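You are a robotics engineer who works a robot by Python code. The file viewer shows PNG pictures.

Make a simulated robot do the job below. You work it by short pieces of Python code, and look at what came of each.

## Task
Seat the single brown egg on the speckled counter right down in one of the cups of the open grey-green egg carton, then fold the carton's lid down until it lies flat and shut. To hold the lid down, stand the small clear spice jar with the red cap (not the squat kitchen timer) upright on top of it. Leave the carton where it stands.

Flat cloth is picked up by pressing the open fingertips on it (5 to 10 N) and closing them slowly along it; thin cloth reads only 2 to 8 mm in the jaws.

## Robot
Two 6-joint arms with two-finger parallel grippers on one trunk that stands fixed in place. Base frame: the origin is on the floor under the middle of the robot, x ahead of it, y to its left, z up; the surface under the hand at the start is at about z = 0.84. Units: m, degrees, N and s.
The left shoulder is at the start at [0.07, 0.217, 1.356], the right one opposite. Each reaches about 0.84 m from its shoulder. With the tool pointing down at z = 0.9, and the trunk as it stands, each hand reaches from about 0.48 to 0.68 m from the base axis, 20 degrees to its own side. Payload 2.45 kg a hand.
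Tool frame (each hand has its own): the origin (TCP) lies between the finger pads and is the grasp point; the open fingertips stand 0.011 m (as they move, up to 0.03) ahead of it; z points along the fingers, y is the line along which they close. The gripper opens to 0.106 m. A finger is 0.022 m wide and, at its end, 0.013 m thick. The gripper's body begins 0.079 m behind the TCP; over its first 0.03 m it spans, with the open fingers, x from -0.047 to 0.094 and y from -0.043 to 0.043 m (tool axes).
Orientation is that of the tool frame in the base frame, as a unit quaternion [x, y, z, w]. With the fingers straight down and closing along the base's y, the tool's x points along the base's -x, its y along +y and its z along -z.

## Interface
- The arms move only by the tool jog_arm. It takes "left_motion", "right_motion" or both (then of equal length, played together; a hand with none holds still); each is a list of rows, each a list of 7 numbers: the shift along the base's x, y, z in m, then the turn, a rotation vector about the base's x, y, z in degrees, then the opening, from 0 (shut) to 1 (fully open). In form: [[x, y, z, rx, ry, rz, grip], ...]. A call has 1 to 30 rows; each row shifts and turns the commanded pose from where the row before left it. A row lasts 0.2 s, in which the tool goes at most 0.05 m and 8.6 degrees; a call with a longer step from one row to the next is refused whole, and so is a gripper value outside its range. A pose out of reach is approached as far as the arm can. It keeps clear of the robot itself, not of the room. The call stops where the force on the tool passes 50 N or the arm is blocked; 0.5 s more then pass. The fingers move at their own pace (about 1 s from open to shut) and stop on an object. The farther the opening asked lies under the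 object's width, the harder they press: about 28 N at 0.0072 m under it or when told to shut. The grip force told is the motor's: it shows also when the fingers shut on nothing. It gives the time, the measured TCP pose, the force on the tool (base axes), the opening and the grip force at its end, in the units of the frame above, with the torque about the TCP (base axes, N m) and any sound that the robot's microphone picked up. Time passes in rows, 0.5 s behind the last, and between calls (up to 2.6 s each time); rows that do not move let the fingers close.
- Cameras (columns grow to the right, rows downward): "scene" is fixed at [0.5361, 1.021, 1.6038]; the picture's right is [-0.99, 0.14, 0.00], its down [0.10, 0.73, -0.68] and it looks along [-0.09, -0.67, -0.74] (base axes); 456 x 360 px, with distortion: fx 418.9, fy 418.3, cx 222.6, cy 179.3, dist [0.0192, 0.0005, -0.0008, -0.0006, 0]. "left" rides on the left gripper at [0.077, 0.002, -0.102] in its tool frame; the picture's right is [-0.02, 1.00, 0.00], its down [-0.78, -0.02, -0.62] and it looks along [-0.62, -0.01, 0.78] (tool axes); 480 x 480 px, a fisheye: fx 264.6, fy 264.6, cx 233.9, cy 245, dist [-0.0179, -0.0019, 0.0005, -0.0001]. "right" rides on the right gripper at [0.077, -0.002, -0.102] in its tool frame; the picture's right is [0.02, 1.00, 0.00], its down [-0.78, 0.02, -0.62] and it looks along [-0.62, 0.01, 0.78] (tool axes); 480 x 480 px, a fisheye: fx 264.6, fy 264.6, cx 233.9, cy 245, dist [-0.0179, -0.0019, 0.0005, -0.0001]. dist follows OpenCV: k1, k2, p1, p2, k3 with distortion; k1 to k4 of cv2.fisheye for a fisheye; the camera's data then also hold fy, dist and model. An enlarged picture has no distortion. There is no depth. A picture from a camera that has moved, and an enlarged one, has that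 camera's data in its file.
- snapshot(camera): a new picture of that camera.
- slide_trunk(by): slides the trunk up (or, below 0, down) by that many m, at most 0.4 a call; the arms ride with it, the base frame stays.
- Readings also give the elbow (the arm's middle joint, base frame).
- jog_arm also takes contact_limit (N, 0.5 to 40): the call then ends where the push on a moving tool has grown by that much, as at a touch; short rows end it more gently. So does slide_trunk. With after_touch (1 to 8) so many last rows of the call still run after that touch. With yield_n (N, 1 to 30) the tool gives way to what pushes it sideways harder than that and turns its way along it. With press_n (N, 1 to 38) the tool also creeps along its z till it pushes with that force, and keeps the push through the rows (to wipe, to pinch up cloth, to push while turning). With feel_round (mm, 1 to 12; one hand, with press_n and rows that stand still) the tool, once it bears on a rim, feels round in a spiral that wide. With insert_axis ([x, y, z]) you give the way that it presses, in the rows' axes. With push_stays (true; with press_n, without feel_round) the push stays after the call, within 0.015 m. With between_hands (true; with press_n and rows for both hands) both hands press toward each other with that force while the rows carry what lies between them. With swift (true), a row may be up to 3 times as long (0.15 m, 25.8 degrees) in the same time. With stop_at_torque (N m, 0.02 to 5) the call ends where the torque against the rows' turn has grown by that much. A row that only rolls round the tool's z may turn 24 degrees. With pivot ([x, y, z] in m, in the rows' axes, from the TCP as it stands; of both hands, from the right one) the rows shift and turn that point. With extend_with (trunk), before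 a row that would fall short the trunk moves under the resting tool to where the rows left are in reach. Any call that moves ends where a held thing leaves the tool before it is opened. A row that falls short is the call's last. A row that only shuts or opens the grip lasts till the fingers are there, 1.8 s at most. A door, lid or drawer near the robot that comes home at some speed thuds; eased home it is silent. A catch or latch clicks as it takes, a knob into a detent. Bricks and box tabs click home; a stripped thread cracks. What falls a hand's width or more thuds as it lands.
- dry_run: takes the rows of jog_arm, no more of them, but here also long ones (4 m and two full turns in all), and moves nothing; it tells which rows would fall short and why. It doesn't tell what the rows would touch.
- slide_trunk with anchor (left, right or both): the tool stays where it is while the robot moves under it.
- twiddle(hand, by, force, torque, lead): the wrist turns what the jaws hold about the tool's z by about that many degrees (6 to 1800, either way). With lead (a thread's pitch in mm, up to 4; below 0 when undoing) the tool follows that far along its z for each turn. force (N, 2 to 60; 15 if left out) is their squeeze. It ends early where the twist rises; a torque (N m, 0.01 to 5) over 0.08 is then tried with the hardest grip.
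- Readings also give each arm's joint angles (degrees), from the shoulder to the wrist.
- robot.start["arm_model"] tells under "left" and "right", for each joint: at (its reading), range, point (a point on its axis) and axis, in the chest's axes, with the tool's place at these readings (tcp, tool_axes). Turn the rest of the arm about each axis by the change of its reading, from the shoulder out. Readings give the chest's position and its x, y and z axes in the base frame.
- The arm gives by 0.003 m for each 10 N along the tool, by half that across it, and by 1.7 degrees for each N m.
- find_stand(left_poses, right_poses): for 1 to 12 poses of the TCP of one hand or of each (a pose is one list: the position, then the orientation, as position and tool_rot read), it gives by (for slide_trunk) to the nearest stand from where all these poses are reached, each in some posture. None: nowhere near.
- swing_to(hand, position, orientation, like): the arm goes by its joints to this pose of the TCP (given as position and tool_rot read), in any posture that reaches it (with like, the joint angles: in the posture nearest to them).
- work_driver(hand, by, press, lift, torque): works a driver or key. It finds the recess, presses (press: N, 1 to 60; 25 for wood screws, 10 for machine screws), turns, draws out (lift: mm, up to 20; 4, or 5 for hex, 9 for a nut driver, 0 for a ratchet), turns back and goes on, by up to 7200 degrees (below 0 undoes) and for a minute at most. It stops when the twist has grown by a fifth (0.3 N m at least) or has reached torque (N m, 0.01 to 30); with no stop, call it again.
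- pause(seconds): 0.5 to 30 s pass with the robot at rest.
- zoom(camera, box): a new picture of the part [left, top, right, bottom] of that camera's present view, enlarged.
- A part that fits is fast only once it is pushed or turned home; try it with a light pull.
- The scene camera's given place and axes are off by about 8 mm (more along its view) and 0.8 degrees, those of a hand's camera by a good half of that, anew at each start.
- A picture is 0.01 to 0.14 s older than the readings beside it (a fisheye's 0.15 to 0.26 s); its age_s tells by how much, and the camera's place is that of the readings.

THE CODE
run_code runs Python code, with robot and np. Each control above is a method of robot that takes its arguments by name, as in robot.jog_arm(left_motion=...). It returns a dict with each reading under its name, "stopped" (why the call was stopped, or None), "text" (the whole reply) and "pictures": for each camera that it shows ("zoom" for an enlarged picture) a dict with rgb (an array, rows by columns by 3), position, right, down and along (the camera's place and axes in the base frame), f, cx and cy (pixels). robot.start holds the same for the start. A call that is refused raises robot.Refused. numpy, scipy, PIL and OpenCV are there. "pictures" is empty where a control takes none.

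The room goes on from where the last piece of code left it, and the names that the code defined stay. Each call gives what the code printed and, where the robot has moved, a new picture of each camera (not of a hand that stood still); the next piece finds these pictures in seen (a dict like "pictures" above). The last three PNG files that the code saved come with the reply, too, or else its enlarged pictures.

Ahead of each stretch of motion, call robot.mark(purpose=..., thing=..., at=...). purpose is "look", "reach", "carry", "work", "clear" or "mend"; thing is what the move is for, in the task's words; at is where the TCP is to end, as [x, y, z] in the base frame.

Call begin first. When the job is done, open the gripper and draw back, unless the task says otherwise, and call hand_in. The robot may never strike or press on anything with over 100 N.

Request:
begin()

```text
The code runs in /workdir/runs/start0.
t: 0.0
left_position: [0.6415, 0.2163, 1.0882]
left_tool_rot: [-0.001, 1.0, 0.0, -0.001]
left_wrist_force: [-0.4, 1.2, -0.3]
left_wrist_torque: [-0.03, 0.02, 0.01]
left_gripper_width: 0.106
left_gripper_force: 0.1
left_joint angles: [54.4, 0.0, 0.0, 59.5, -0.1, -113.7, 0.0]
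left_elbow: [0.3285, 0.2161, 1.2074]
right_position: [0.6409, -0.2166, 1.0258]
right_tool_rot: [0.001, 1.0, 0.0, 0.0]
right_wrist_force: [0.1, 0.1, 0.0]
right_wrist_torque: [0.02, 0.0, -0.02]
right_gripper_width: 0.1062
right_gripper_force: 0.1
right_joint angles: [50.2, 0.0, 0.0, 55.4, 0.0, -105.4, 0.0]
right_elbow: [0.3165, -0.2176, 1.186]
trunk travel left (down, up): [-0.828, 0.112]
chest position: [0.0062, 0.0002, 1.3547]
chest axes: [[1.0, 0.0, -0.0042], [0.0, 1.0, 0.0], [0.0042, 0.0, 1.0]]
at 0 s; pictures: scene, right, left
```

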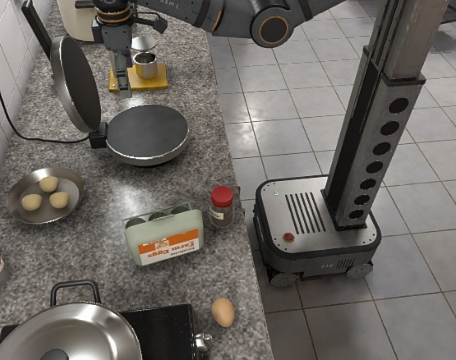

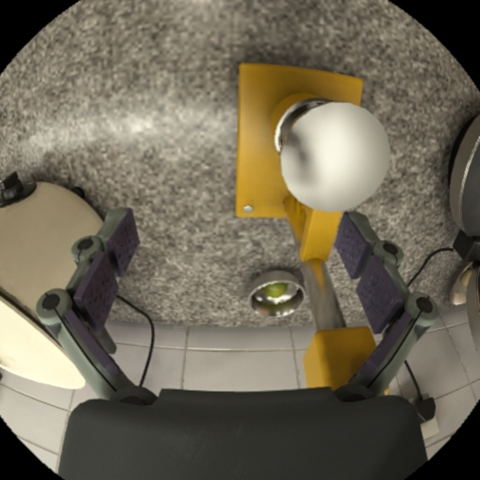

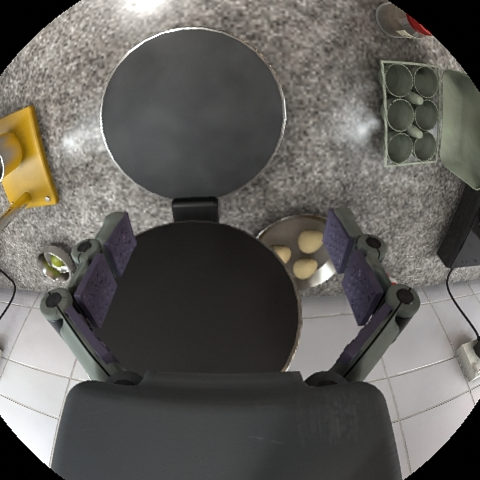

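```python
import numpy as np, cv2
from PIL import Image
print(robot.start.keys())
for k,p in robot.start['pictures'].items():
    print(k,{a:(b if a!='rgb' else b.shape) for a,b in p.items()})
print(robot.start['arm_model'])
z1=robot.zoom(camera='scene',box=[110,170,260,290])
z2=robot.zoom(camera='scene',box=[160,260,280,360])
z3=robot.zoom(camera='left',box=[340,0,480,200])
print(z1['text']); print(z3['text'])
```

```text
dict_keys(['stopped', 'text', 't', 'left_position', 'left_tool_rot', 'left_wrist_force', 'left_wrist_torque', 'left_gripper_width', 'left_gripper_force', 'left_joint angles', 'left_elbow', 'right_position', 'right_tool_rot', 'right_wrist_force', 'right_wrist_torque', 'right_gripper_width', 'right_gripper_force', 'right_joint angles', 'right_elbow', 'trunk travel left (down, up)', 'chest position', 'chest axes', 'pictures', 'arm_model'])
scene {'position': array([0.5361, 1.021 , 1.6038]), 'right': array([-0.9907,  0.1363,  0.    ]), 'down': array([ 0.1004,  0.7295, -0.6766]), 'along': array([-0.0922, -0.6702, -0.7364]), 'f': 418.9, 'cx': 222.6, 'cy': 179.3, 'fy': 418.3, 'dist': array([ 0.0192,  0.0005, -0.0008, -0.0006,  0.    ]), 'model': 'radial', 'age_s': 0.122, 'rgb': (360, 456, 3)}
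right {'position': array([ 0.5637, -0.218 ,  1.1295]), 'right': array([-2.220e-02,  9.998e-01,  6.000e-04]), 'down': array([0.7837, 0.0171, 0.6209]), 'along': array([ 0.6207,  0.0143, -0.7839]), 'f': 264.6, 'cx': 233.9, 'cy': 245.0, 'fy': 264.6, 'dist': array([-0.0179, -0.0019,  0.0005, -0.0001]), 'model': 'fisheye', 'age_s': 0.225, 'rgb': (480, 480, 3)}
left {'position': array([0.5627, 0.2184, 1.1908]), 'right': array([0.0229, 0.9998, 0.0011]), 'down': array([ 0.7839, -0.0187,  0.6207]), 'along': array([ 0.6205, -0.0134, -0.7841]), 'f': 264.6, 'cx': 233.9, 'cy': 245.0, 'fy': 264.6, 'dist': array([-0.0179, -0.0019,  0.0005, -0.0001]), 'model': 'fisheye', 'age_s': 0.212, 'rgb': (480, 480, 3)}
{'left': {'at': [54.37, -0.03, 0.0, 59.54, -0.05, -113.73, -0.05], 'range': [[-66.0, 170.0], [-23.0, 147.0], [0.0, 0.0], [2.0, 144.0], [-164.0, 164.0], [-115.0, 55.0], [-172.0, 172.0]], 'point': [[0.0643, 0.1476, 0.0007], [0.0643, 0.2166, 0.0007], [0.1371, 0.2166, -0.051], [0.324, 0.2165, -0.1475], [0.4303, 0.2165, -0.1323], [0.6303, 0.2164, -0.0426], [0.6307, 0.2165, -0.0976]], 'axis': [[0.0, -1.0, 0.0], [0.5791, 0.0, 0.8152], [0.0, 0.0, 0.0], [-0.0004, -1.0, 0.0002], [-0.9125, 0.0002, -0.4091], [0.0, -1.0, -0.0006], [-0.0074, -0.0006, 1.0]], 'slides': [False, False, False, False, False, False, False], 'tcp': [0.6319, 0.2166, -0.2596], 'tool_axes': [[-1.0, 0.0008, -0.0074], [0.0008, 1.0, 0.0006], [0.0074, 0.0006, -1.0]]}, 'right': {'at': [50.19, 0.0, 0.0, 55.38, -0.01, -105.39, -0.01], 'range': [[-66.0, 170.0], [-23.0, 147.0], [0.0, 0.0], [2.0, 144.0], [-164.0, 164.0], [-115.0, 55.0], [-172.0, 172.0]], 'point': [[0.0643, -0.1477, 0.0007], [0.0643, -0.2167, 0.0007], [0.1331, -0.2167, -0.0562], [0.3125, -0.2167, -0.1661], [0.4199, -0.2167, -0.1664], [0.6308, -0.2167, -0.1067], [0.6312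, -0.2167, -0.1617]], 'axis': [[0.0, -1.0, 0.0], [-0.6371, 0.0, -0.7708], [0.0, 0.0, 0.0], [0.0, -1.0, 0.0], [0.9622, 0.0, 0.2724], [0.0, -1.0, 0.0001], [0.0074, -0.0001, -1.0]], 'slides': [False, False, False, False, False, False, False], 'tcp': [0.6324, -0.2167, -0.3237], 'tool_axes': [[-1.0, -0.0001, -0.0074], [-0.0001, 1.0, -0.0001], [0.0074, -0.0001, -1.0]]}}
2.99 times; it has an f, cx and cy of its own
0.92 times; it has an f, cx and cy of its own
at 0 s; pictures: 002_zoom.png, 003_zoom.png, 004_zoom.png
```

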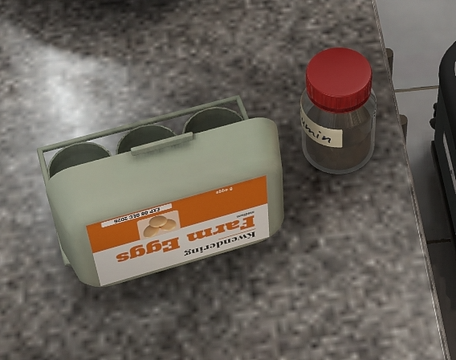

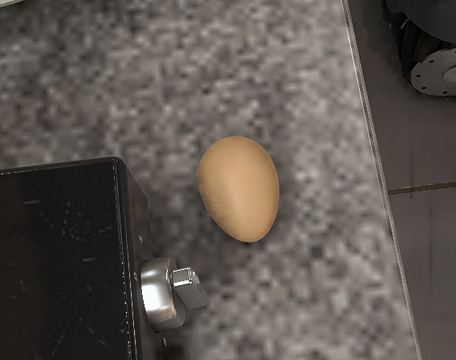

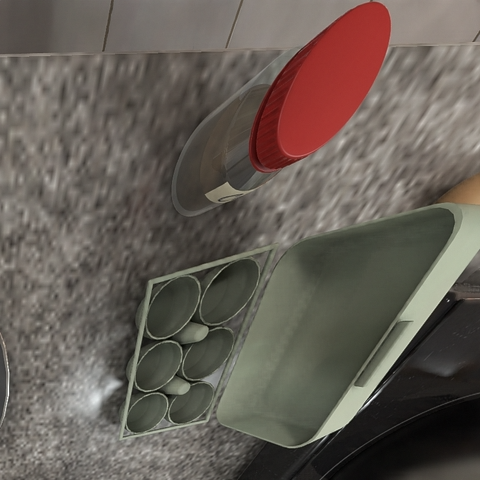

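```python
for z in (z1,z2,z3):
    p=z['pictures']['zoom']; print({a:(b if a!='rgb' else b.shape) for a,b in p.items()})
def ray(p,u,v):
    fx=p['f']; fy=p.get('fy',fx)
    K=np.array([[fx,0,p['cx']],[0,fy,p['cy']],[0,0,1.]])
    pt=np.array([[[u,v]]],float)
    m=p.get('model')
    if m=='fisheye':
        xd=np.array([(u-p['cx'])/fx,(v-p['cy'])/fy]); td=np.linalg.norm(xd); k=p['dist']; t=td
        for _ in range(20): t=td/(1+k[0]*t**2+k[1]*t**4+k[2]*t**6+k[3]*t**8)
        d=np.r_[xd/max(td,1e-9)*np.sin(t),np.cos(t)]
    elif m=='radial':
        q=cv2.undistortPoints(pt,K,np.array(p['dist']))[0,0]; d=np.r_[q,1]
    else: d=np.array([(u-p['cx'])/fx,(v-p['cy'])/fy,1])
    w=d[0]*np.array(p['right'])+d[1]*np.array(p['down'])+d[2]*np.array(p['along'])
    return np.array(p['position']),w/np.linalg.norm(w)
def proj(p,X):
    X=np.atleast_2d(np.array(X,float))-np.array(p['position'])
    c=np.stack([X@p['right'],X@p['down'],X@p['along']],1)
    fx=p['f']; fy=p.get('fy',fx); m=p.get('model')
    K=np.array([[fx,0,p['cx']],[0,fy,p['cy']],[0,0,1.]])
    if m=='fisheye':
        r=np.hypot(c[:,0],c[:,1]); t=np.arctan2(r,c[:,2]); k=p['dist']
        td=t*(1+k[0]*t**2+k[1]*t**4+k[2]*t**6+k[3]*t**8)
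        return np.stack([p['cx']+fx*td*c[:,0]/r,p['cy']+fy*td*c[:,1]/r],1)
    if m=='radial':
        return cv2.projectPoints(c,np.zeros(3),np.zeros(3),K,np.array(p['dist']))[0][:,0]
    return np.stack([p['cx']+fx*c[:,0]/c[:,2],p['cy']+fy*c[:,1]/c[:,2]],1)
def onz(p,u,v,z):
    o,d=ray(p,u,v); return o+d*(z-o[2])/d[2]
def tri(*obs):
    A=np.zeros((3,3)); b=np.zeros(3); R=[]
    for p,u,v in obs:
        o,d=ray(p,u,v); M=np.eye(3)-np.outer(d,d); A+=M; b+=M@o; R.append((o,M))
    X=np.linalg.solve(A,b)
    return X.round(4),[round(float(np.linalg.norm(M@(X-o))),4) for o,M in R]
def Z(cam,box,name=None,s=2):
    p=robot.zoom(camera=cam,box=box)['pictures']['zoom']
    if name: 
        Image.fromarray(p['rgb']).resize((p['rgb'].shape[1]*s,p['rgb'].shape[0]*s),Image.LANCZOS).save(name)
    return p
np.set_printoptions(precision=4,suppress=True)
S0=robot.start['pictures']['scene']; L0=robot.start['pictures']['left']
sc=Z('scene',[115,190,215,275],'sc.png')
sj=Z('scene',[185,175,261,235],'sj.png')
lc=Z('left',[370,50,480,195],'lc.png')
for p in (sc,sj,lc): print({a:(b if a!='rgb' else b.shape) for a,b in p.items()})
```

```text
{'position': array([0.5361, 1.021 , 1.6038]), 'right': array([-0.9907,  0.1363,  0.    ]), 'down': array([ 0.1004,  0.7295, -0.6766]), 'along': array([-0.0922, -0.6702, -0.7364]), 'f': 1254.6, 'cx': 340.1, 'cy': 27.7, 'age_s': 0.122, 'rgb': (360, 456, 3)}
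{'position': array([0.5361, 1.021 , 1.6038]), 'right': array([-0.9907,  0.1363,  0.    ]), 'down': array([ 0.1004,  0.7295, -0.6766]), 'along': array([-0.0922, -0.6702, -0.7364]), 'f': 1510.5, 'cx': 237.1, 'cy': -291.4, 'age_s': 0.122, 'rgb': (360, 456, 3)}
{'position': array([0.5627, 0.2184, 1.1908]), 'right': array([0.0229, 0.9998, 0.0011]), 'down': array([ 0.7839, -0.0187,  0.6207]), 'along': array([ 0.6205, -0.0134, -0.7841]), 'f': 244.7, 'cx': -44.9, 'cy': 524.4, 'age_s': 0.212, 'rgb': (480, 480, 3)}
{'position': array([0.5361, 1.021 , 1.6038]), 'right': array([-0.9907,  0.1363,  0.    ]), 'down': array([ 0.1004,  0.7295, -0.6766]), 'along': array([-0.0922, -0.6702, -0.7364]), 'f': 1771.3, 'cx': 471.0, 'cy': -45.5, 'age_s': 0.122, 'rgb': (360, 456, 3)}
{'position': array([0.5361, 1.021 , 1.6038]), 'right': array([-0.9907,  0.1363,  0.    ]), 'down': array([ 0.1004,  0.7295, -0.6766]), 'along': array([-0.0922, -0.6702, -0.7364]), 'f': 2509.3, 'cx': 225.4, 'cy': 25.4, 'age_s': 0.122, 'rgb': (360, 456, 3)}
{'position': array([0.5627, 0.2184, 1.1908]), 'right': array([0.0229, 0.9998, 0.0011]), 'down': array([ 0.7839, -0.0187,  0.6207]), 'along': array([ 0.6205, -0.0134, -0.7841]), 'f': 248.4, 'cx': -52.9, 'cy': 532.4, 'age_s': 0.212, 'rgb': (480, 480, 3)}
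at 0 s; pictures: sc.png, sj.png, lc.png
```

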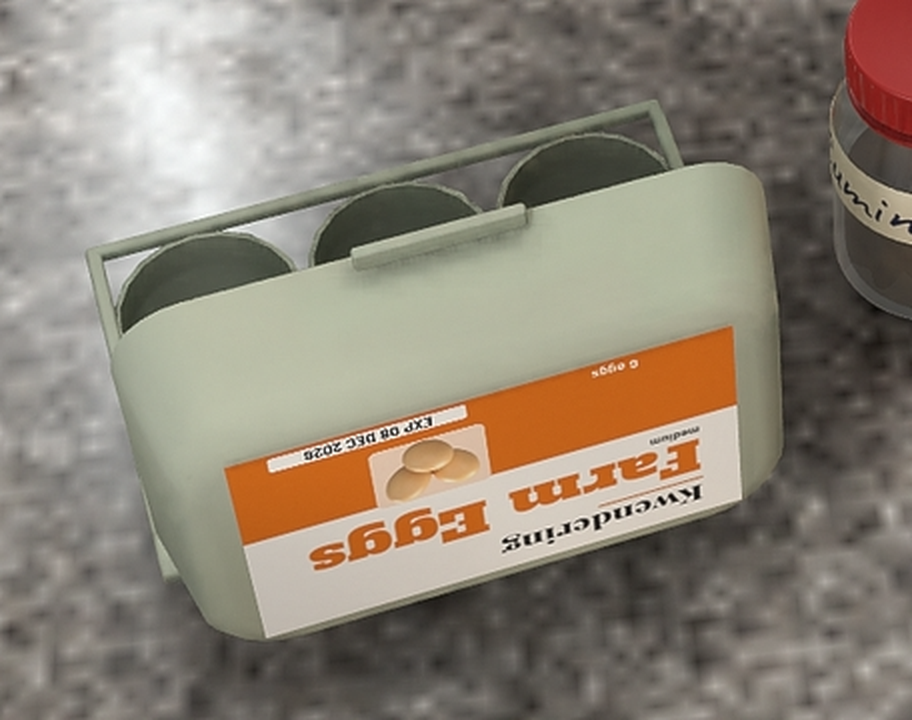

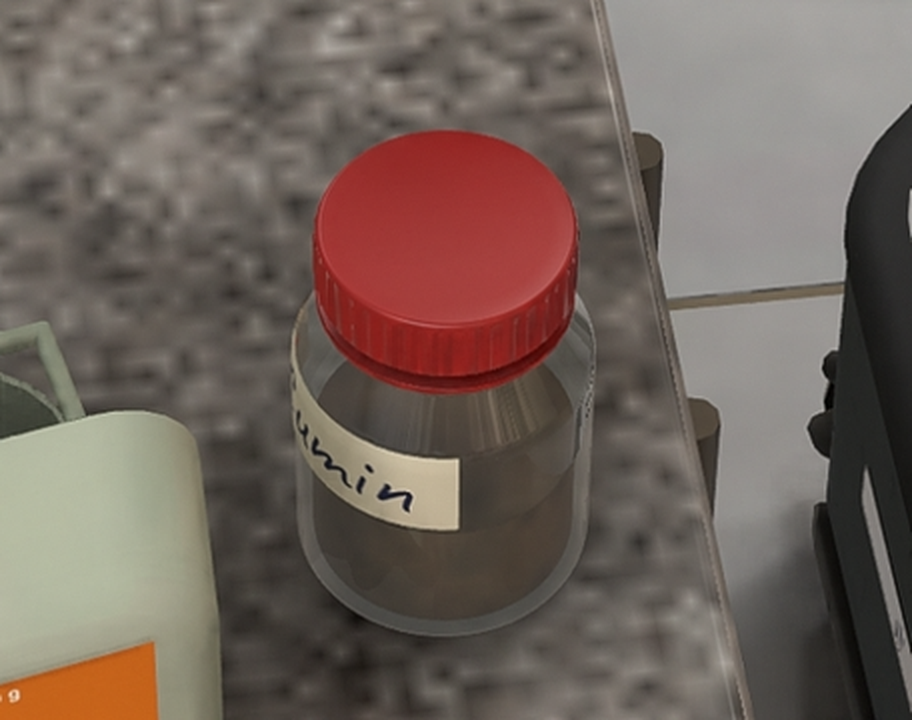

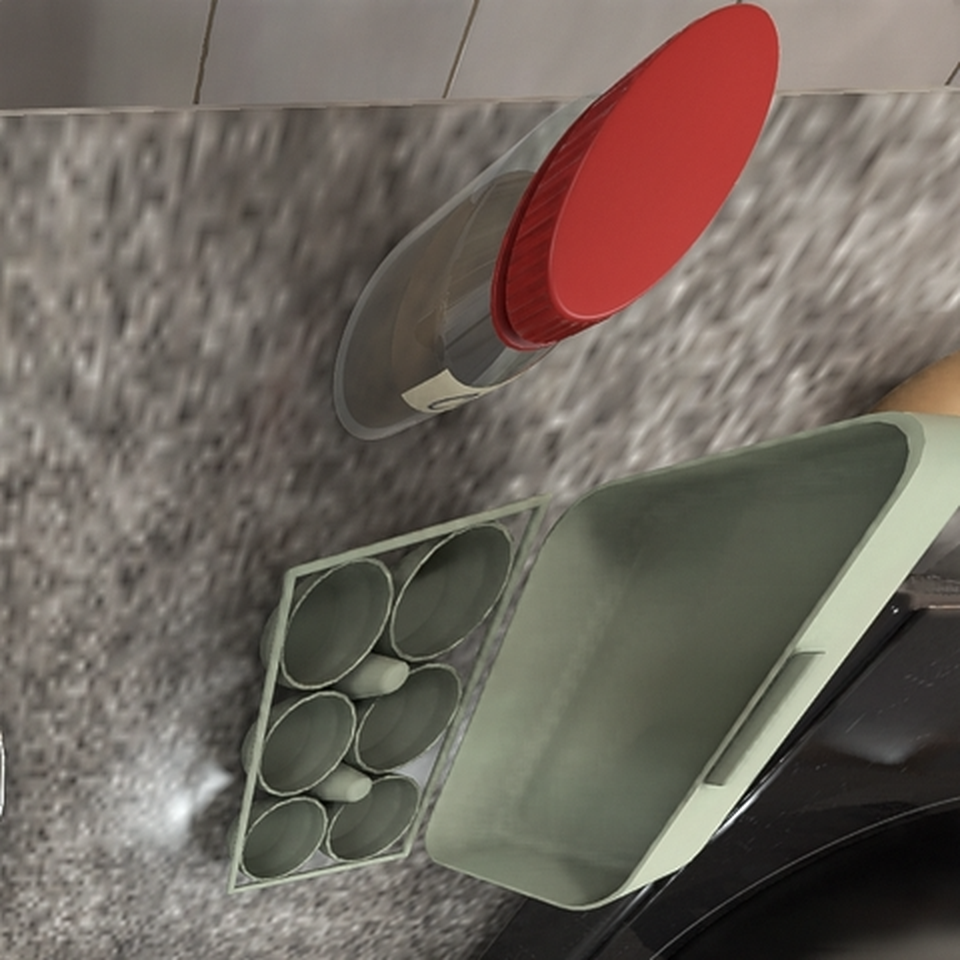

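```python
h=lambda p,u,v,s=2:(p,(u+.5)/s-.5,(v+.5)/s-.5)
print('front near',tri(h(sc,655,104),h(lc,290,573)))
print('front far',tri(h(sc,93,253),h(lc,232,890)))
print('back far',tri(h(sc,166,578),h(lc,408,852)))
print('tab near',tri(h(sc,523,205),h(lc,795,654)))
print('tab far',tri(h(sc,352,249),h(lc,706,782)))
print('cap',tri(h(sj,446,224),h(lc,655,177)))
print('label',tri(h(sj,446,224),h(lc,665,162)))
for z in (0.87,0.88):
  print(z)
  for n,(u,v) in dict(fn=(290,573),ff=(232,890),bf=(408,852),bn=(546,498),c1=(335,627),c2=(306,744),c3=(283,838),c4=(450,592),c5=(408,719),c6=(373,818)).items():
    print(n,onz(*h(lc,u,v),z))
pe=z2['pictures']['zoom']
for uv in [(238,187),(228,137),(251,242),(198,182),(279,190),(185,280),(120,158),(205,300),(345,0),(415,358)]:
    print(uv,onz(pe,*uv,0.862),onz(pe,*uv,0.84))
se=Z('scene',[185,282,261,342],'se.png')
sa=Z('scene',[0,200,280,360],'sa.png')
sb=Z('scene',[0,0,280,220],'sb.png')
```

```text
front near (array([0.5302, 0.4064, 0.8624]), [0.0001, 0.0001])
front far (array([0.6796, 0.4376, 0.8638]), [0.0004, 0.0004])
back far (array([0.6591, 0.5391, 0.8633]), [0.0004, 0.0004])
tab near (array([0.5638, 0.5233, 0.9729]), [0.0011, 0.0011])
tab far (array([0.6021, 0.5305, 0.9731]), [0.001, 0.001])
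cap (array([0.4566, 0.4401, 0.9201]), [0.0006, 0.0006])
label (array([0.4557, 0.4403, 0.9208]), [0.0016, 0.0016])
0.87
fn [0.531  0.4021 0.87  ]
ff [0.6777 0.4335 0.87  ]
bf [0.6567 0.5325 0.87  ]
bn [0.5101 0.502  0.87  ]
c1 [0.5505 0.4328 0.87  ]
c2 [0.5986 0.4422 0.87  ]
c3 [0.6468 0.4518 0.87  ]
c4 [0.5392 0.4803 0.87  ]
c5 [0.5885 0.4909 0.87  ]
c6 [0.6368 0.5    0.87  ]
0.88
fn [0.532  0.3964 0.88  ]
ff [0.6742 0.4268 0.88  ]
bf [0.6538 0.5227 0.88  ]
bn [0.5117 0.4932 0.88  ]
c1 [0.5508 0.4261 0.88  ]
c2 [0.5975 0.4352 0.88  ]
c3 [0.6442 0.4446 0.88  ]
c4 [0.5399 0.4721 0.88  ]
c5 [0.5877 0.4824 0.88  ]
c6 [0.6345 0.4912 0.88  ]
(238, 187) [0.4885 0.6784 0.862 ] [0.4871 0.6682 0.84  ]
(228, 137) [0.4899 0.6501 0.862 ] [0.4886 0.6391 0.84  ]
(251, 242) [0.486  0.7081 0.862 ] [0.4845 0.6989 0.84  ]
(198, 182) [0.5087 0.6729 0.862 ] [0.5078 0.6626 0.84  ]
(279, 190) [0.4678 0.6829 0.862 ] [0.4658 0.6729 0.84  ]
(185, 280) [0.5211 0.7228 0.862 ] [0.5207 0.7139 0.84  ]
(120, 158) [0.5475 0.6542 0.862 ] [0.5479 0.6433 0.84  ]
(205, 300) [0.5125 0.7339 0.862 ] [0.5118 0.7254 0.84  ]
(345, 0) [0.4132 0.5763 0.862 ] [0.4096 0.5631 0.84  ]
(415, 358) [0.4164 0.7751 0.862 ] [0.4129 0.7678 0.84  ]
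at 0 s; pictures: se.png, sa.png, sb.png
```

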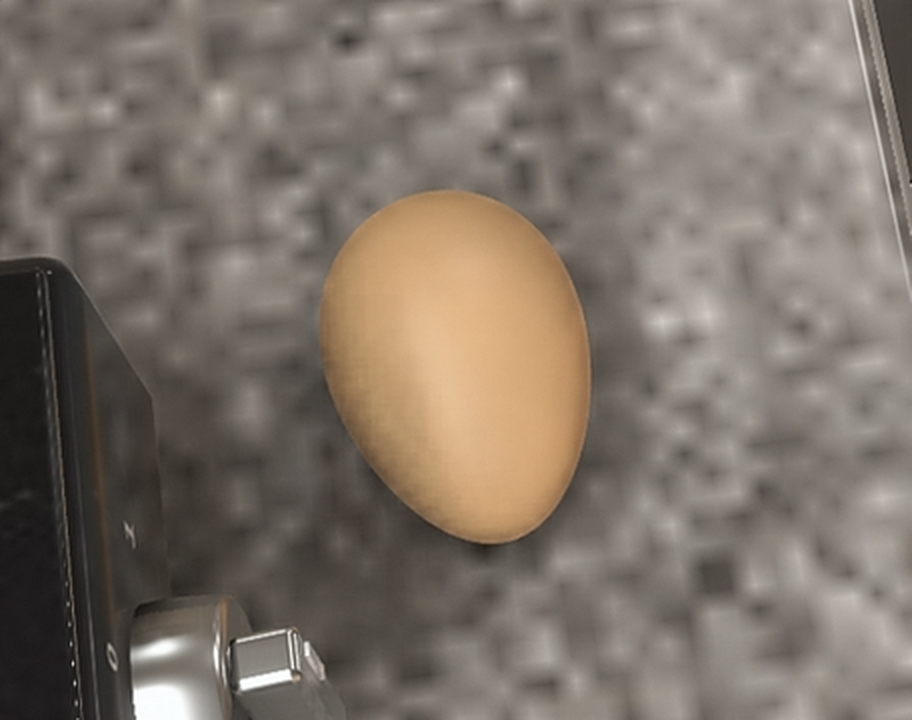

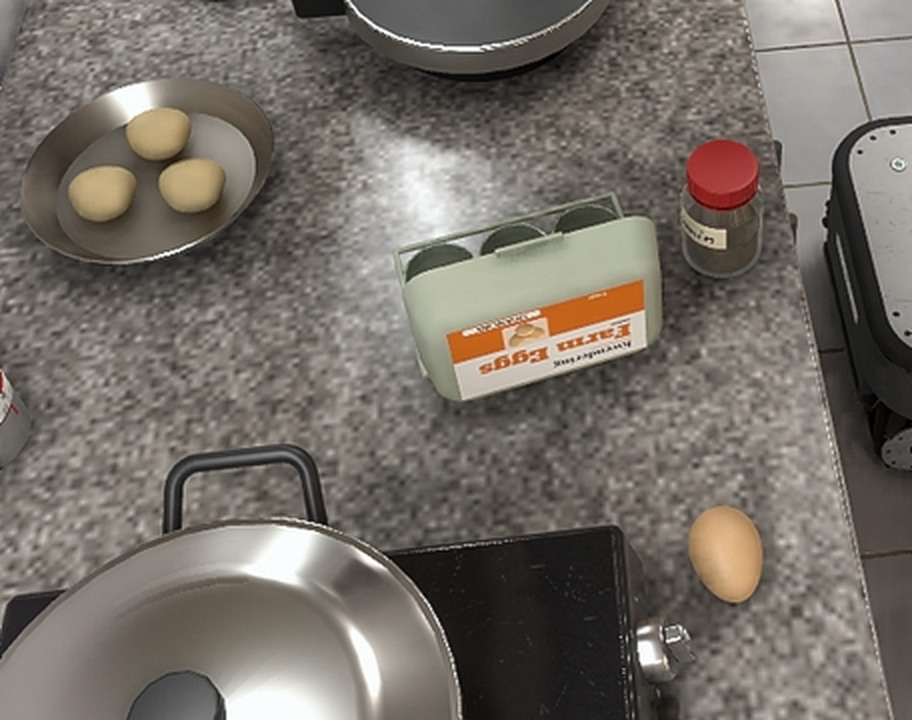

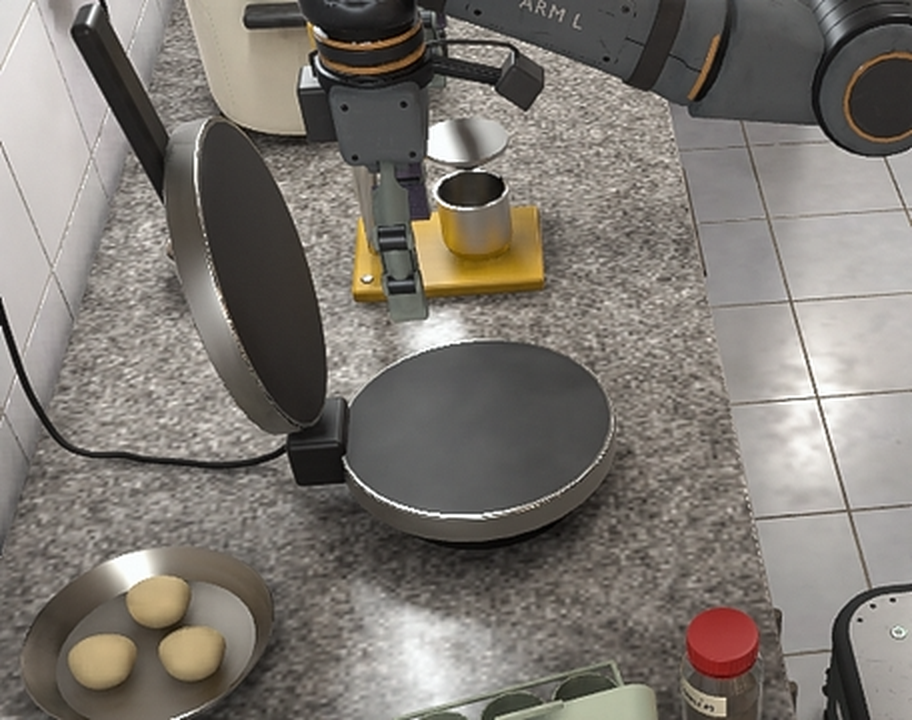

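```python
from scipy.spatial.transform import Rotation as Rot, Slerp
from scipy.optimize import least_squares
AM=robot.start['arm_model']['left']
at=np.array(AM['at']); rng=np.array(AM['range']); PT=np.array(AM['point']); AX=np.array(AM['axis'])
CH=np.array(robot.start['chest position']); CA=np.array(robot.start['chest axes']).T
def fk(q,dz=0,full=False):
    R=np.eye(3); t=np.zeros(3); pts=[]
    for i in range(7):
        pts.append(R@PT[i]+t)
        if i==2: continue
        Ri=Rot.from_rotvec(AX[i]/np.linalg.norm(AX[i])*np.radians(q[i]-at[i])).as_matrix()
        t=t+R@(PT[i]-Ri@PT[i]); R=R@Ri
    c=CH+[0,0,dz]
    p=CA@(R@np.array(AM['tcp'])+t)+c; Rt=CA@R@np.array(AM['tool_axes']).T
    if full: return p,Rt,[CA@x+c for x in pts]
    return p,Rt
idx=[0,1,3,4,5,6]
def ik(p,R,q0,dz=0):
    def f(x):
        q=np.zeros(7); q[idx]=x; a,B=fk(q,dz)
        return np.r_[(a-p)*5,Rot.from_matrix(B@R.T).as_rotvec()]
    x0=np.clip(np.array(q0,float)[idx],rng[idx,0]+.1,rng[idx,1]-.1)
    s=least_squares(f,x0,bounds=(rng[idx,0],rng[idx,1]),x_scale=50,max_nfev=60)
    q=np.zeros(7); q[idx]=s.x
    return q,np.linalg.norm(s.fun)
def allik(p,R,dz=0):
    out=[]
    for q0 in ([40,30,0,50,0,-60,0],[40,30,0,50,60,-60,150],[40,30,0,50,-60,-60,-150],[40,30,0,50,130,30,0],[40,30,0,50,-130,30,0]):
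        q,e=ik(p,R,q0,dz)
        if e<0.01 and not any(np.abs(q-o).max()<3 for o in out): out.append(q)
    return [o.round(0).tolist() for o in out]
def toolR(az,tilt,camup):
    a,t=np.radians([az,tilt]); hh=np.array([np.cos(a),np.sin(a),0]); up=np.array([0,0,1.])
    z=hh*np.sin(t)-up*np.cos(t); x=-(hh*np.cos(t)+up*np.sin(t))
    if camup: x=-x
    return np.stack([x,np.cross(z,x),z],1)
print(fk(robot.start['left_joint angles']))
E=np.array([0.488,0.675,0.86]); C1=np.array([0.55,0.437,0.875])
for dz in (0,-0.1,-0.2):
  for az in (65,80,95):
    for t in (25,35,45):
        for cu in (0,1):
            R=toolR(az,t,cu); print('pick',dz,az,t,cu,allik(E-0.018*R[:,2],R,dz))
for dz in (-0.1,):
  for az in (45,60,80):
    for t in (45,55,65):
        for cu in (0,1):
            R=toolR(az,t,cu); print('place',dz,az,t,cu,allik(C1-0.018*R[:,2],R,dz))
sg=Z('scene',[80,0,180,105],'sg.png')
lf=Z('left',[30,190,160,400],'lf.png')
```

```text
(array([0.6372, 0.2173, 1.0925]), array([[-1.    , -0.0008,  0.0035],
       [-0.0008,  1.    ,  0.0017],
       [-0.0036,  0.0017, -1.    ]]))
pick 0 65 25 0 [[23.0, 42.0, 0.0, 44.0, 22.0, -58.0, 42.0]]
pick 0 65 25 1 [[23.0, 42.0, 0.0, 44.0, 22.0, -58.0, -138.0]]
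pick 0 65 35 0 [[14.0, 41.0, 0.0, 55.0, 12.0, -53.0, 54.0]]
pick 0 65 35 1 [[14.0, 41.0, 0.0, 55.0, 12.0, -53.0, -126.0]]
pick 0 65 45 0 [[9.0, 39.0, 0.0, 59.0, -2.0, -49.0, 67.0]]
pick 0 65 45 1 [[9.0, 39.0, 0.0, 59.0, -2.0, -49.0, -113.0]]
pick 0 80 25 0 [[31.0, 39.0, 0.0, 36.0, 12.0, -61.0, 56.0]]
pick 0 80 25 1 [[31.0, 39.0, 0.0, 36.0, 12.0, -61.0, -124.0]]
pick 0 80 35 0 [[24.0, 37.0, 0.0, 46.0, 1.0, -60.0, 67.0]]
pick 0 80 35 1 [[24.0, 37.0, 0.0, 46.0, 1.0, -60.0, -113.0]]
pick 0 80 45 0 [[20.0, 34.0, 0.0, 49.0, -13.0, -57.0, 77.0]]
pick 0 80 45 1 [[20.0, 34.0, 0.0, 49.0, -13.0, -57.0, -103.0]]
pick 0 95 25 0 [[49.0, 35.0, 0.0, 11.0, -1.0, -56.0, 69.0]]
pick 0 95 25 1 [[49.0, 35.0, 0.0, 11.0, -1.0, -56.0, -111.0]]
pick 0 95 35 0 [[39.0, 33.0, 0.0, 26.0, -10.0, -61.0, 80.0]]
pick 0 95 35 1 [[39.0, 33.0, 0.0, 26.0, -10.0, -61.0, -100.0]]
pick 0 95 45 0 [[37.0, 29.0, 0.0, 27.0, -24.0, -60.0, 90.0]]
pick 0 95 45 1 [[37.0, 29.0, 0.0, 27.0, -24.0, -60.0, -90.0]]
pick -0.1 65 25 0 [[17.0, 52.0, 0.0, 64.0, 31.0, -73.0, 48.0]]
pick -0.1 65 25 1 [[17.0, 52.0, 0.0, 64.0, 31.0, -73.0, -132.0]]
pick -0.1 65 35 0 [[8.0, 53.0, 0.0, 73.0, 24.0, -67.0, 58.0]]
pick -0.1 65 35 1 [[8.0, 53.0, 0.0, 73.0, 24.0, -67.0, -122.0]]
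pick -0.1 65 45 0 [[2.0, 52.0, 0.0, 79.0, 11.0, -63.0, 68.0]]
pick -0.1 65 45 1 [[2.0, 52.0, 0.0, 79.0, 11.0, -63.0, -112.0]]
pick -0.1 80 25 0 [[24.0, 48.0, 0.0, 59.0, 21.0, -79.0, 59.0]]
pick -0.1 80 25 1 [[24.0, 48.0, 0.0, 59.0, 21.0, -79.0, -121.0]]
pick -0.1 80 35 0 [[18.0, 46.0, 0.0, 67.0, 12.0, -76.0, 67.0]]
pick -0.1 80 35 1 [[18.0, 46.0, 0.0, 67.0, 12.0, -76.0, -113.0]]
pick -0.1 80 45 0 [[13.0, 43.0, 0.0, 71.0, -1.0, -74.0, 74.0]]
pick -0.1 80 45 1 [[13.0, 43.0, 0.0, 71.0, -1.0, -74.0, -106.0]]
pick -0.1 95 25 0 [[33.0, 43.0, 0.0, 50.0, 12.0, -83.0, 70.0]]
pick -0.1 95 25 1 [[33.0, 43.0, 0.0, 50.0, 12.0, -83.0, -110.0]]
pick -0.1 95 35 0 [[28.0, 40.0, 0.0, 56.0, 1.0, -82.0, 76.0]]
pick -0.1 95 35 1 [[28.0, 40.0, 0.0, 56.0, 1.0, -82.0, -104.0]]
pick -0.1 95 45 0 [[26.0, 37.0, 0.0, 59.0, -12.0, -81.0, 81.0]]
pick -0.1 95 45 1 [[26.0, 37.0, 0.0, 59.0, -12.0, -81.0, -99.0]]
pick -0.2 65 25 0 [[18.0, 62.0, 0.0, 74.0, 39.0, -84.0, 50.0], [-43.0, 118.0, 0.0, 74.0, -79.0, 42.0, -114.0]]
pick -0.2 65 25 1 [[18.0, 62.0, 0.0, 74.0, 39.0, -84.0, -130.0], [-43.0, 118.0, 0.0, 74.0, -79.0, 42.0, 66.0]]
pick -0.2 65 35 0 [[7.0, 67.0, 0.0, 83.0, 36.0, -76.0, 61.0], [-38.0, 113.0, 0.0, 83.0, -107.0, 43.0, -92.0]]
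pick -0.2 65 35 1 [[7.0, 67.0, 0.0, 83.0, 36.0, -76.0, -119.0], [-38.0, 113.0, 0.0, 83.0, -107.0, 43.0, 88.0]]
pick -0.2 65 45 0 [[-2.0, 69.0, 0.0, 90.0, 27.0, -71.0, 73.0], [-39.0, 111.0, 0.0, 90.0, -129.0, 47.0, -74.0]]
pick -0.2 65 45 1 [[-2.0, 69.0, 0.0, 90.0, 27.0, -71.0, -107.0], [-39.0, 111.0, 0.0, 90.0, -129.0, 47.0, 106.0]]
pick -0.2 80 25 0 [[27.0, 55.0, 0.0, 69.0, 27.0, -91.0, 59.0], [-50.0, 125.0, 0.0, 69.0, -71.0, 45.0, -101.0]]
pick -0.2 80 25 1 [[27.0, 55.0, 0.0, 69.0, 27.0, -91.0, -121.0], [-50.0, 125.0, 0.0, 69.0, -71.0, 45.0, 79.0]]
pick -0.2 80 35 0 [[19.0, 55.0, 0.0, 77.0, 20.0, -88.0, 66.0], [-49.0, 125.0, 0.0, 77.0, -93.0, 45.0, -80.0]]
pick -0.2 80 35 1 [[19.0, 55.0, 0.0, 77.0, 20.0, -88.0, -114.0], [-49.0, 125.0, 0.0, 77.0, -93.0, 45.0, 100.0]]
pick -0.2 80 45 0 [[14.0, 53.0, 0.0, 83.0, 9.0, -86.0, 72.0], [-51.0, 127.0, 0.0, 83.0, -111.0, 48.0, -62.0]]
pick -0.2 80 45 1 [[14.0, 53.0, 0.0, 83.0, 9.0, -86.0, -108.0], [-51.0, 127.0, 0.0, 83.0, -111.0, 48.0, 118.0]]
pick -0.2 95 25 0 [[36.0, 49.0, 0.0, 61.0, 15.0, -96.0, 69.0], [-57.0, 131.0, 0.0, 61.0, -60.0, 50.0, -92.0]]
pick -0.2 95 25 1 [[36.0, 49.0, 0.0, 61.0, 15.0, -96.0, -111.0], [-57.0, 131.0, 0.0, 61.0, -60.0, 50.0, 88.0]]
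pick -0.2 95 35 0 [[31.0, 47.0, 0.0, 68.0, 6.0, -95.0, 73.0], [-57.0, 133.0, 0.0, 68.0, -77.0, 50.0, -75.0]]
pick -0.2 95 35 1 [[31.0, 47.0, 0.0, 68.0, 6.0, -95.0, -107.0], [-57.0, 133.0, 0.0, 68.0, -77.0, 50.0, 105.0]]
pick -0.2 95 45 0 [[27.0, 43.0, 0.0, 72.0, -6.0, -94.0, 75.0], [-60.0, 137.0, 0.0, 72.0, -90.0, 52.0, -60.0]]
pick -0.2 95 45 1 [[27.0, 43.0, 0.0, 72.0, -6.0, -94.0, -105.0], [-60.0, 137.0, 0.0, 72.0, -90.0, 52.0, 120.0]]
place -0.1 45 45 0 [[3.0, 24.0, 0.0, 103.0, -10.0, -75.0, 50.0]]
place -0.1 45 45 1 [[3.0, 24.0, 0.0, 103.0, -10.0, -75.0, -130.0]]
place -0.1 45 55 0 [[-2.0, 20.0, 0.0, 104.0, -23.0, -66.0, 55.0]]
place -0.1 45 55 1 [[-2.0, 20.0, 0.0, 104.0, -23.0, -66.0, -125.0]]
place -0.1 45 65 0 [[-5.0, 15.0, 0.0, 102.0, -39.0, -56.0, 63.0]]
place -0.1 45 65 1 [[-5.0, 15.0, 0.0, 102.0, -39.0, -56.0, -117.0]]
place -0.1 60 45 0 [[10.0, 15.0, 0.0, 97.0, -23.0, -83.0, 58.0]]
place -0.1 60 45 1 [[10.0, 15.0, 0.0, 97.0, -23.0, -83.0, -122.0]]
place -0.1 60 55 0 [[6.0, 11.0, 0.0, 96.0, -37.0, -75.0, 62.0]]
place -0.1 60 55 1 [[6.0, 11.0, 0.0, 96.0, -37.0, -75.0, -118.0]]
place -0.1 60 65 0 [[4.0, 7.0, 0.0, 93.0, -52.0, -67.0, 69.0]]
place -0.1 60 65 1 [[4.0, 7.0, 0.0, 93.0, -52.0, -67.0, -111.0]]
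place -0.1 80 45 0 [[21.0, 9.0, 0.0, 84.0, -35.0, -92.0, 72.0]]
place -0.1 80 45 1 [[21.0, 9.0, 0.0, 84.0, -35.0, -92.0, -108.0]]
place -0.1 80 55 0 [[19.0, 5.0, 0.0, 81.0, -49.0, -87.0, 76.0]]
place -0.1 80 55 1 [[19.0, 5.0, 0.0, 81.0, -49.0, -87.0, -104.0]]
place -0.1 80 65 0 [[18.0, 1.0, 0.0, 76.0, -63.0, -82.0, 82.0]]
place -0.1 80 65 1 [[18.0, 1.0, 0.0, 76.0, -63.0, -82.0, -98.0]]
at 0 s; pictures: sg.png, lf.png
```

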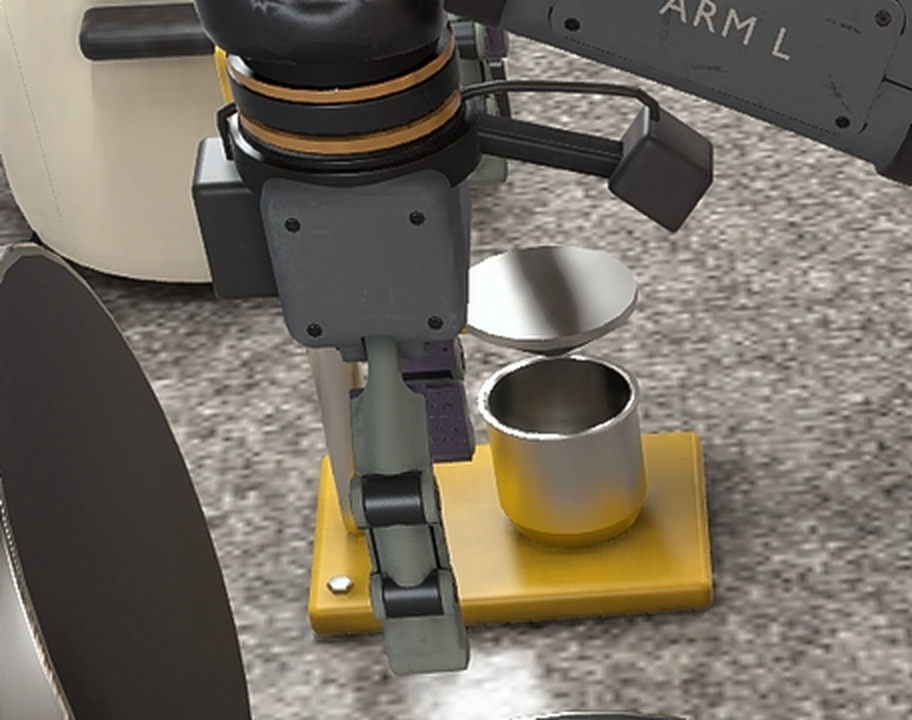

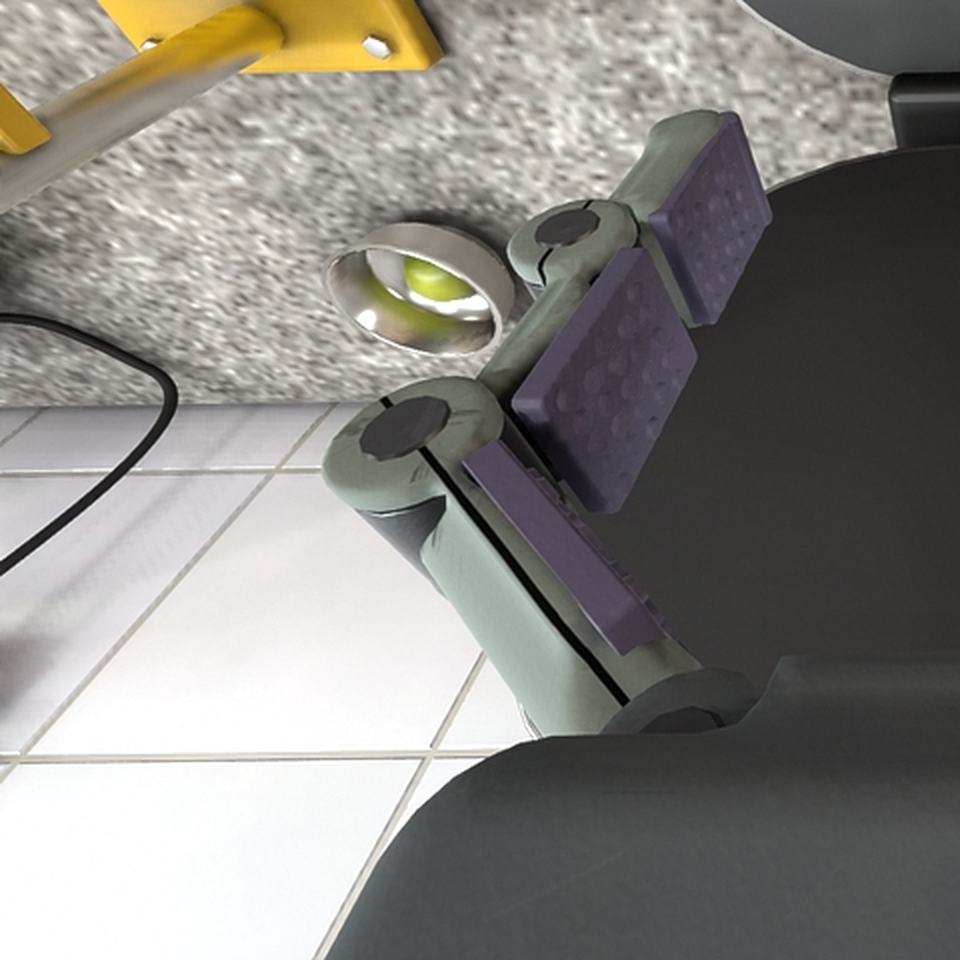

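```python
st=robot.start
def pose(r): return np.array(r['left_position']),Rot.from_quat(r['left_tool_rot']).as_matrix()
def ontoolx(r,p,u,v,x):
    P,R=pose(r); o,d=ray(p,u,v); o=R.T@(o-P); d=R.T@d; return o+d*(x-o[0])/d[0]
for n,uv,x in [('tip',(736,113),.011),('tip2',(772,221),-.011),('padbase',(661,215),.011),('padbase2',(712,322),-.011),('mid0',(645,250),.011),('mid1',(540,405),.011),('knuckle',(403,428),.012),('kn out',(323,470),.012),('kn2',(567,228),.011),('kn2 out',(507,250),.011),('outer tip',(660,120),.011)]:
    print(n,ontoolx(st,*h(lf,*uv),x))
P,R=pose(st)
print(proj(sg,[P+R@[.011,.066,.011],P+R@[-.011,.066,.011],P+R@[.077,.002,-.102]])*2)
def eggcont(p):
    im=p['rgb'].astype(float); m=((im[...,0]-im[...,2])/(im[...,0]+im[...,2]+10)>0.17).astype(np.uint8)
    m=cv2.morphologyEx(m,cv2.MORPH_OPEN,np.ones((3,3)))
    c=max(cv2.findContours(m,cv2.RETR_EXTERNAL,cv2.CHAIN_APPROX_NONE)[0],key=cv2.contourArea)
    return c[:,0].astype(float)
def eggpts(c,az,el,a,b,k):
    e=np.array([np.cos(az)*np.cos(el),np.sin(az)*np.cos(el),np.sin(el)]); u=np.array([-np.sin(az),np.cos(az),0]); v=np.cross(e,u)
    t,ph=np.meshgrid(np.linspace(0,np.pi,60),np.linspace(0,2*np.pi,72)); t=t.ravel(); ph=ph.ravel()
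    r=b*np.sin(t)*(1-k*np.cos(t))
    return c+np.outer(a*np.cos(t),e)+np.outer(r*np.cos(ph),u)+np.outer(r*np.sin(ph),v)
D=np.stack([np.cos(np.linspace(0,2*np.pi,48,endpoint=False)),np.sin(np.linspace(0,2*np.pi,48,endpoint=False))])
ce=eggcont(se); sup=(ce@D).max(0)
def f(x):
    return np.r_[(proj(se,eggpts(np.r_[x[:2],0.857],*x[2:]))@D).max(0)-sup,(x[3]+0.1)*5]
s=least_squares(f,[.488,.675,1.65,-.1,.029,.021,.12],x_scale=[.01,.01,.3,.3,.01,.01,.1]); print(s.x,np.degrees(s.x[2:4]),np.abs(s.fun).max())
```

```text
tip [ 0.011  -0.0571  0.0136]
tip2 [-0.011  -0.0566  0.0125]
padbase [ 0.011  -0.0584 -0.0138]
padbase2 [-0.011  -0.0584 -0.013 ]
mid0 [ 0.011  -0.0574 -0.0213]
mid1 [ 0.011  -0.0578 -0.0468]
knuckle [ 0.012  -0.0698 -0.0503]
kn out [ 0.012  -0.0745 -0.0553]
kn2 [ 0.011  -0.0703 -0.0163]
kn2 out [ 0.011  -0.0761 -0.0207]
outer tip [ 0.011  -0.0691  0.0119]
[[450.1597 657.8637]
 [376.6868 664.04  ]
 [617.1814 188.8616]]
[ 0.4873  0.6774  1.734  -0.1301  0.0274  0.0204  0.1539] [99.3519 -7.4533] 0.7064610034032626
at 0 s; pictures: none, as the robot has not moved
```

```python
cur=dict(p=pose(st)[0],R=pose(st)[1],g=1.0)
def rowsfor(wps,n=None,v=0.035,w=7.0,ease=True):
    # wps: list of (p,R,g); polyline from cur, eased
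    P=[cur['p']]+[np.array(a[0],float) for a in wps]; Rs=[cur['R']]+[a[1] for a in wps]; G=[cur['g']]+[a[2] for a in wps]
    L=[max(np.linalg.norm(P[i+1]-P[i])/v,np.degrees(Rot.from_matrix(Rs[i+1]@Rs[i].T).magnitude())/w,1e-3) for i in range(len(wps))]
    T=np.r_[0,np.cumsum(L)]
    if n is None: n=int(np.ceil(T[-1]+(1.6 if ease else 0)))
    wt=np.ones(n)
    if ease and n>=4: wt[0]=wt[-1]=.4; wt[1]=wt[-2]=.8
    s=np.clip(np.r_[0,np.cumsum(wt)]/wt.sum()*T[-1],0,T[-1])
    sl=Slerp(T,Rot.from_matrix(np.array(Rs)))(s)
    pp=np.stack([np.interp(s,T,np.array(P)[:,k]) for k in range(3)],1); gg=np.interp(s,T,G)
    rows=[np.r_[pp[i+1]-pp[i],np.degrees((sl[i+1]*sl[i].inv()).as_rotvec()),gg[i+1]].tolist() for i in range(n)]
    return rows
def show(r):
    print('stopped:',r['stopped'])
    print('\n'.join(l for l in r['text'].split('\n') if not l.startswith('right_') and not l.startswith('chest axes')))
def run(rows,**kw):
    global last
    r=robot.jog_arm(left_motion=rows,**kw); last=r
    if r['stopped']:
        cur['p'],cur['R']=pose(r)
    else:
        for x in rows:
            cur['p']=cur['p']+x[:3]; cur['R']=Rot.from_rotvec(x[3:6],degrees=True).as_matrix()@cur['R']
    cur['g']=rows[-1][6]
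    show(r); p,R=pose(r); print('err',p-cur['p'],Rot.from_matrix(R@cur['R'].T).as_rotvec(degrees=True))
    return r
W1=([0.535,0.47,1.06],toolR(55,15,0),0.6)
rows=rowsfor([W1]); print(len(rows)); print(robot.dry_run(left_motion=rows)['text'])
robot.mark(purpose='reach',thing='brown egg',at=[0.487,0.67,0.875])
r1=run(rows)
```

```text
10
every row is in reach
stopped: None
t: 3.7
left_position: [0.5345, 0.4707, 1.0624]
left_tool_rot: [-0.457, 0.88, 0.06, 0.116]
left_wrist_force: [0.1, -0.3, 0.4]
left_wrist_torque: [0.03, 0.01, 0.03]
left_gripper_width: 0.0626
left_gripper_force: 0.1
left_joint angles: [25.2, 38.9, 0.0, 90.0, 26.0, -106.0, 50.3]
left_elbow: [0.1933, 0.4023, 1.1571]
left joints allow a turn about the tool's z of: [220.0, -120.0]
trunk travel left (down, up): [-0.828, 0.112]
chest position: [0.0051, 0.001, 1.3562]
err [-0.0005  0.0007  0.0024] [-0.009  -0.0234 -0.1159]
at 4 s; pictures: scene, left
```

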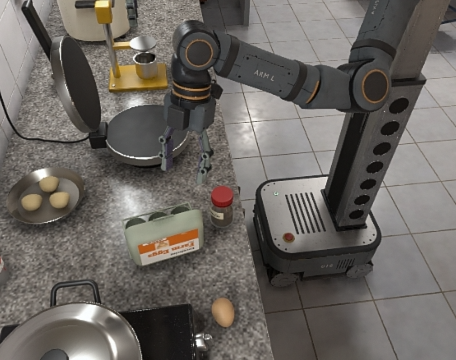

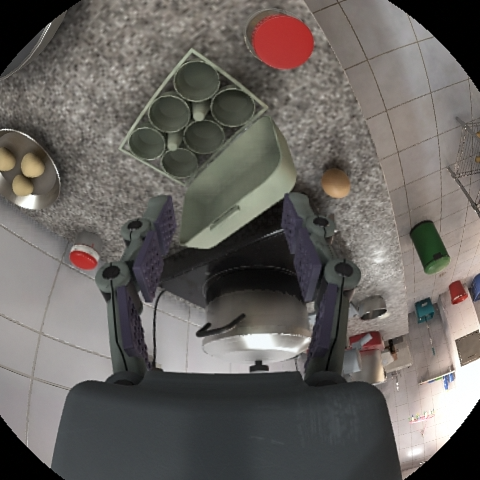

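```python
L1=seen['left']
a1=Z('left',[110,35,310,255],'a1.png')
j1=Z('left',[235,0,325,80]); e1=Z('left',[300,150,380,250]); t1=Z('left',[50,215,130,295]); f1=Z('left',[90,180,190,320])
Image.fromarray(np.vstack([np.hstack([j1['rgb'],e1['rgb']]),np.hstack([t1['rgb'],f1['rgb']])])).save('m.png')
g1=Z('scene',[140,95,240,195],'g1.png')
```

```text
at 4 s; pictures: a1.png, m.png, g1.png
```

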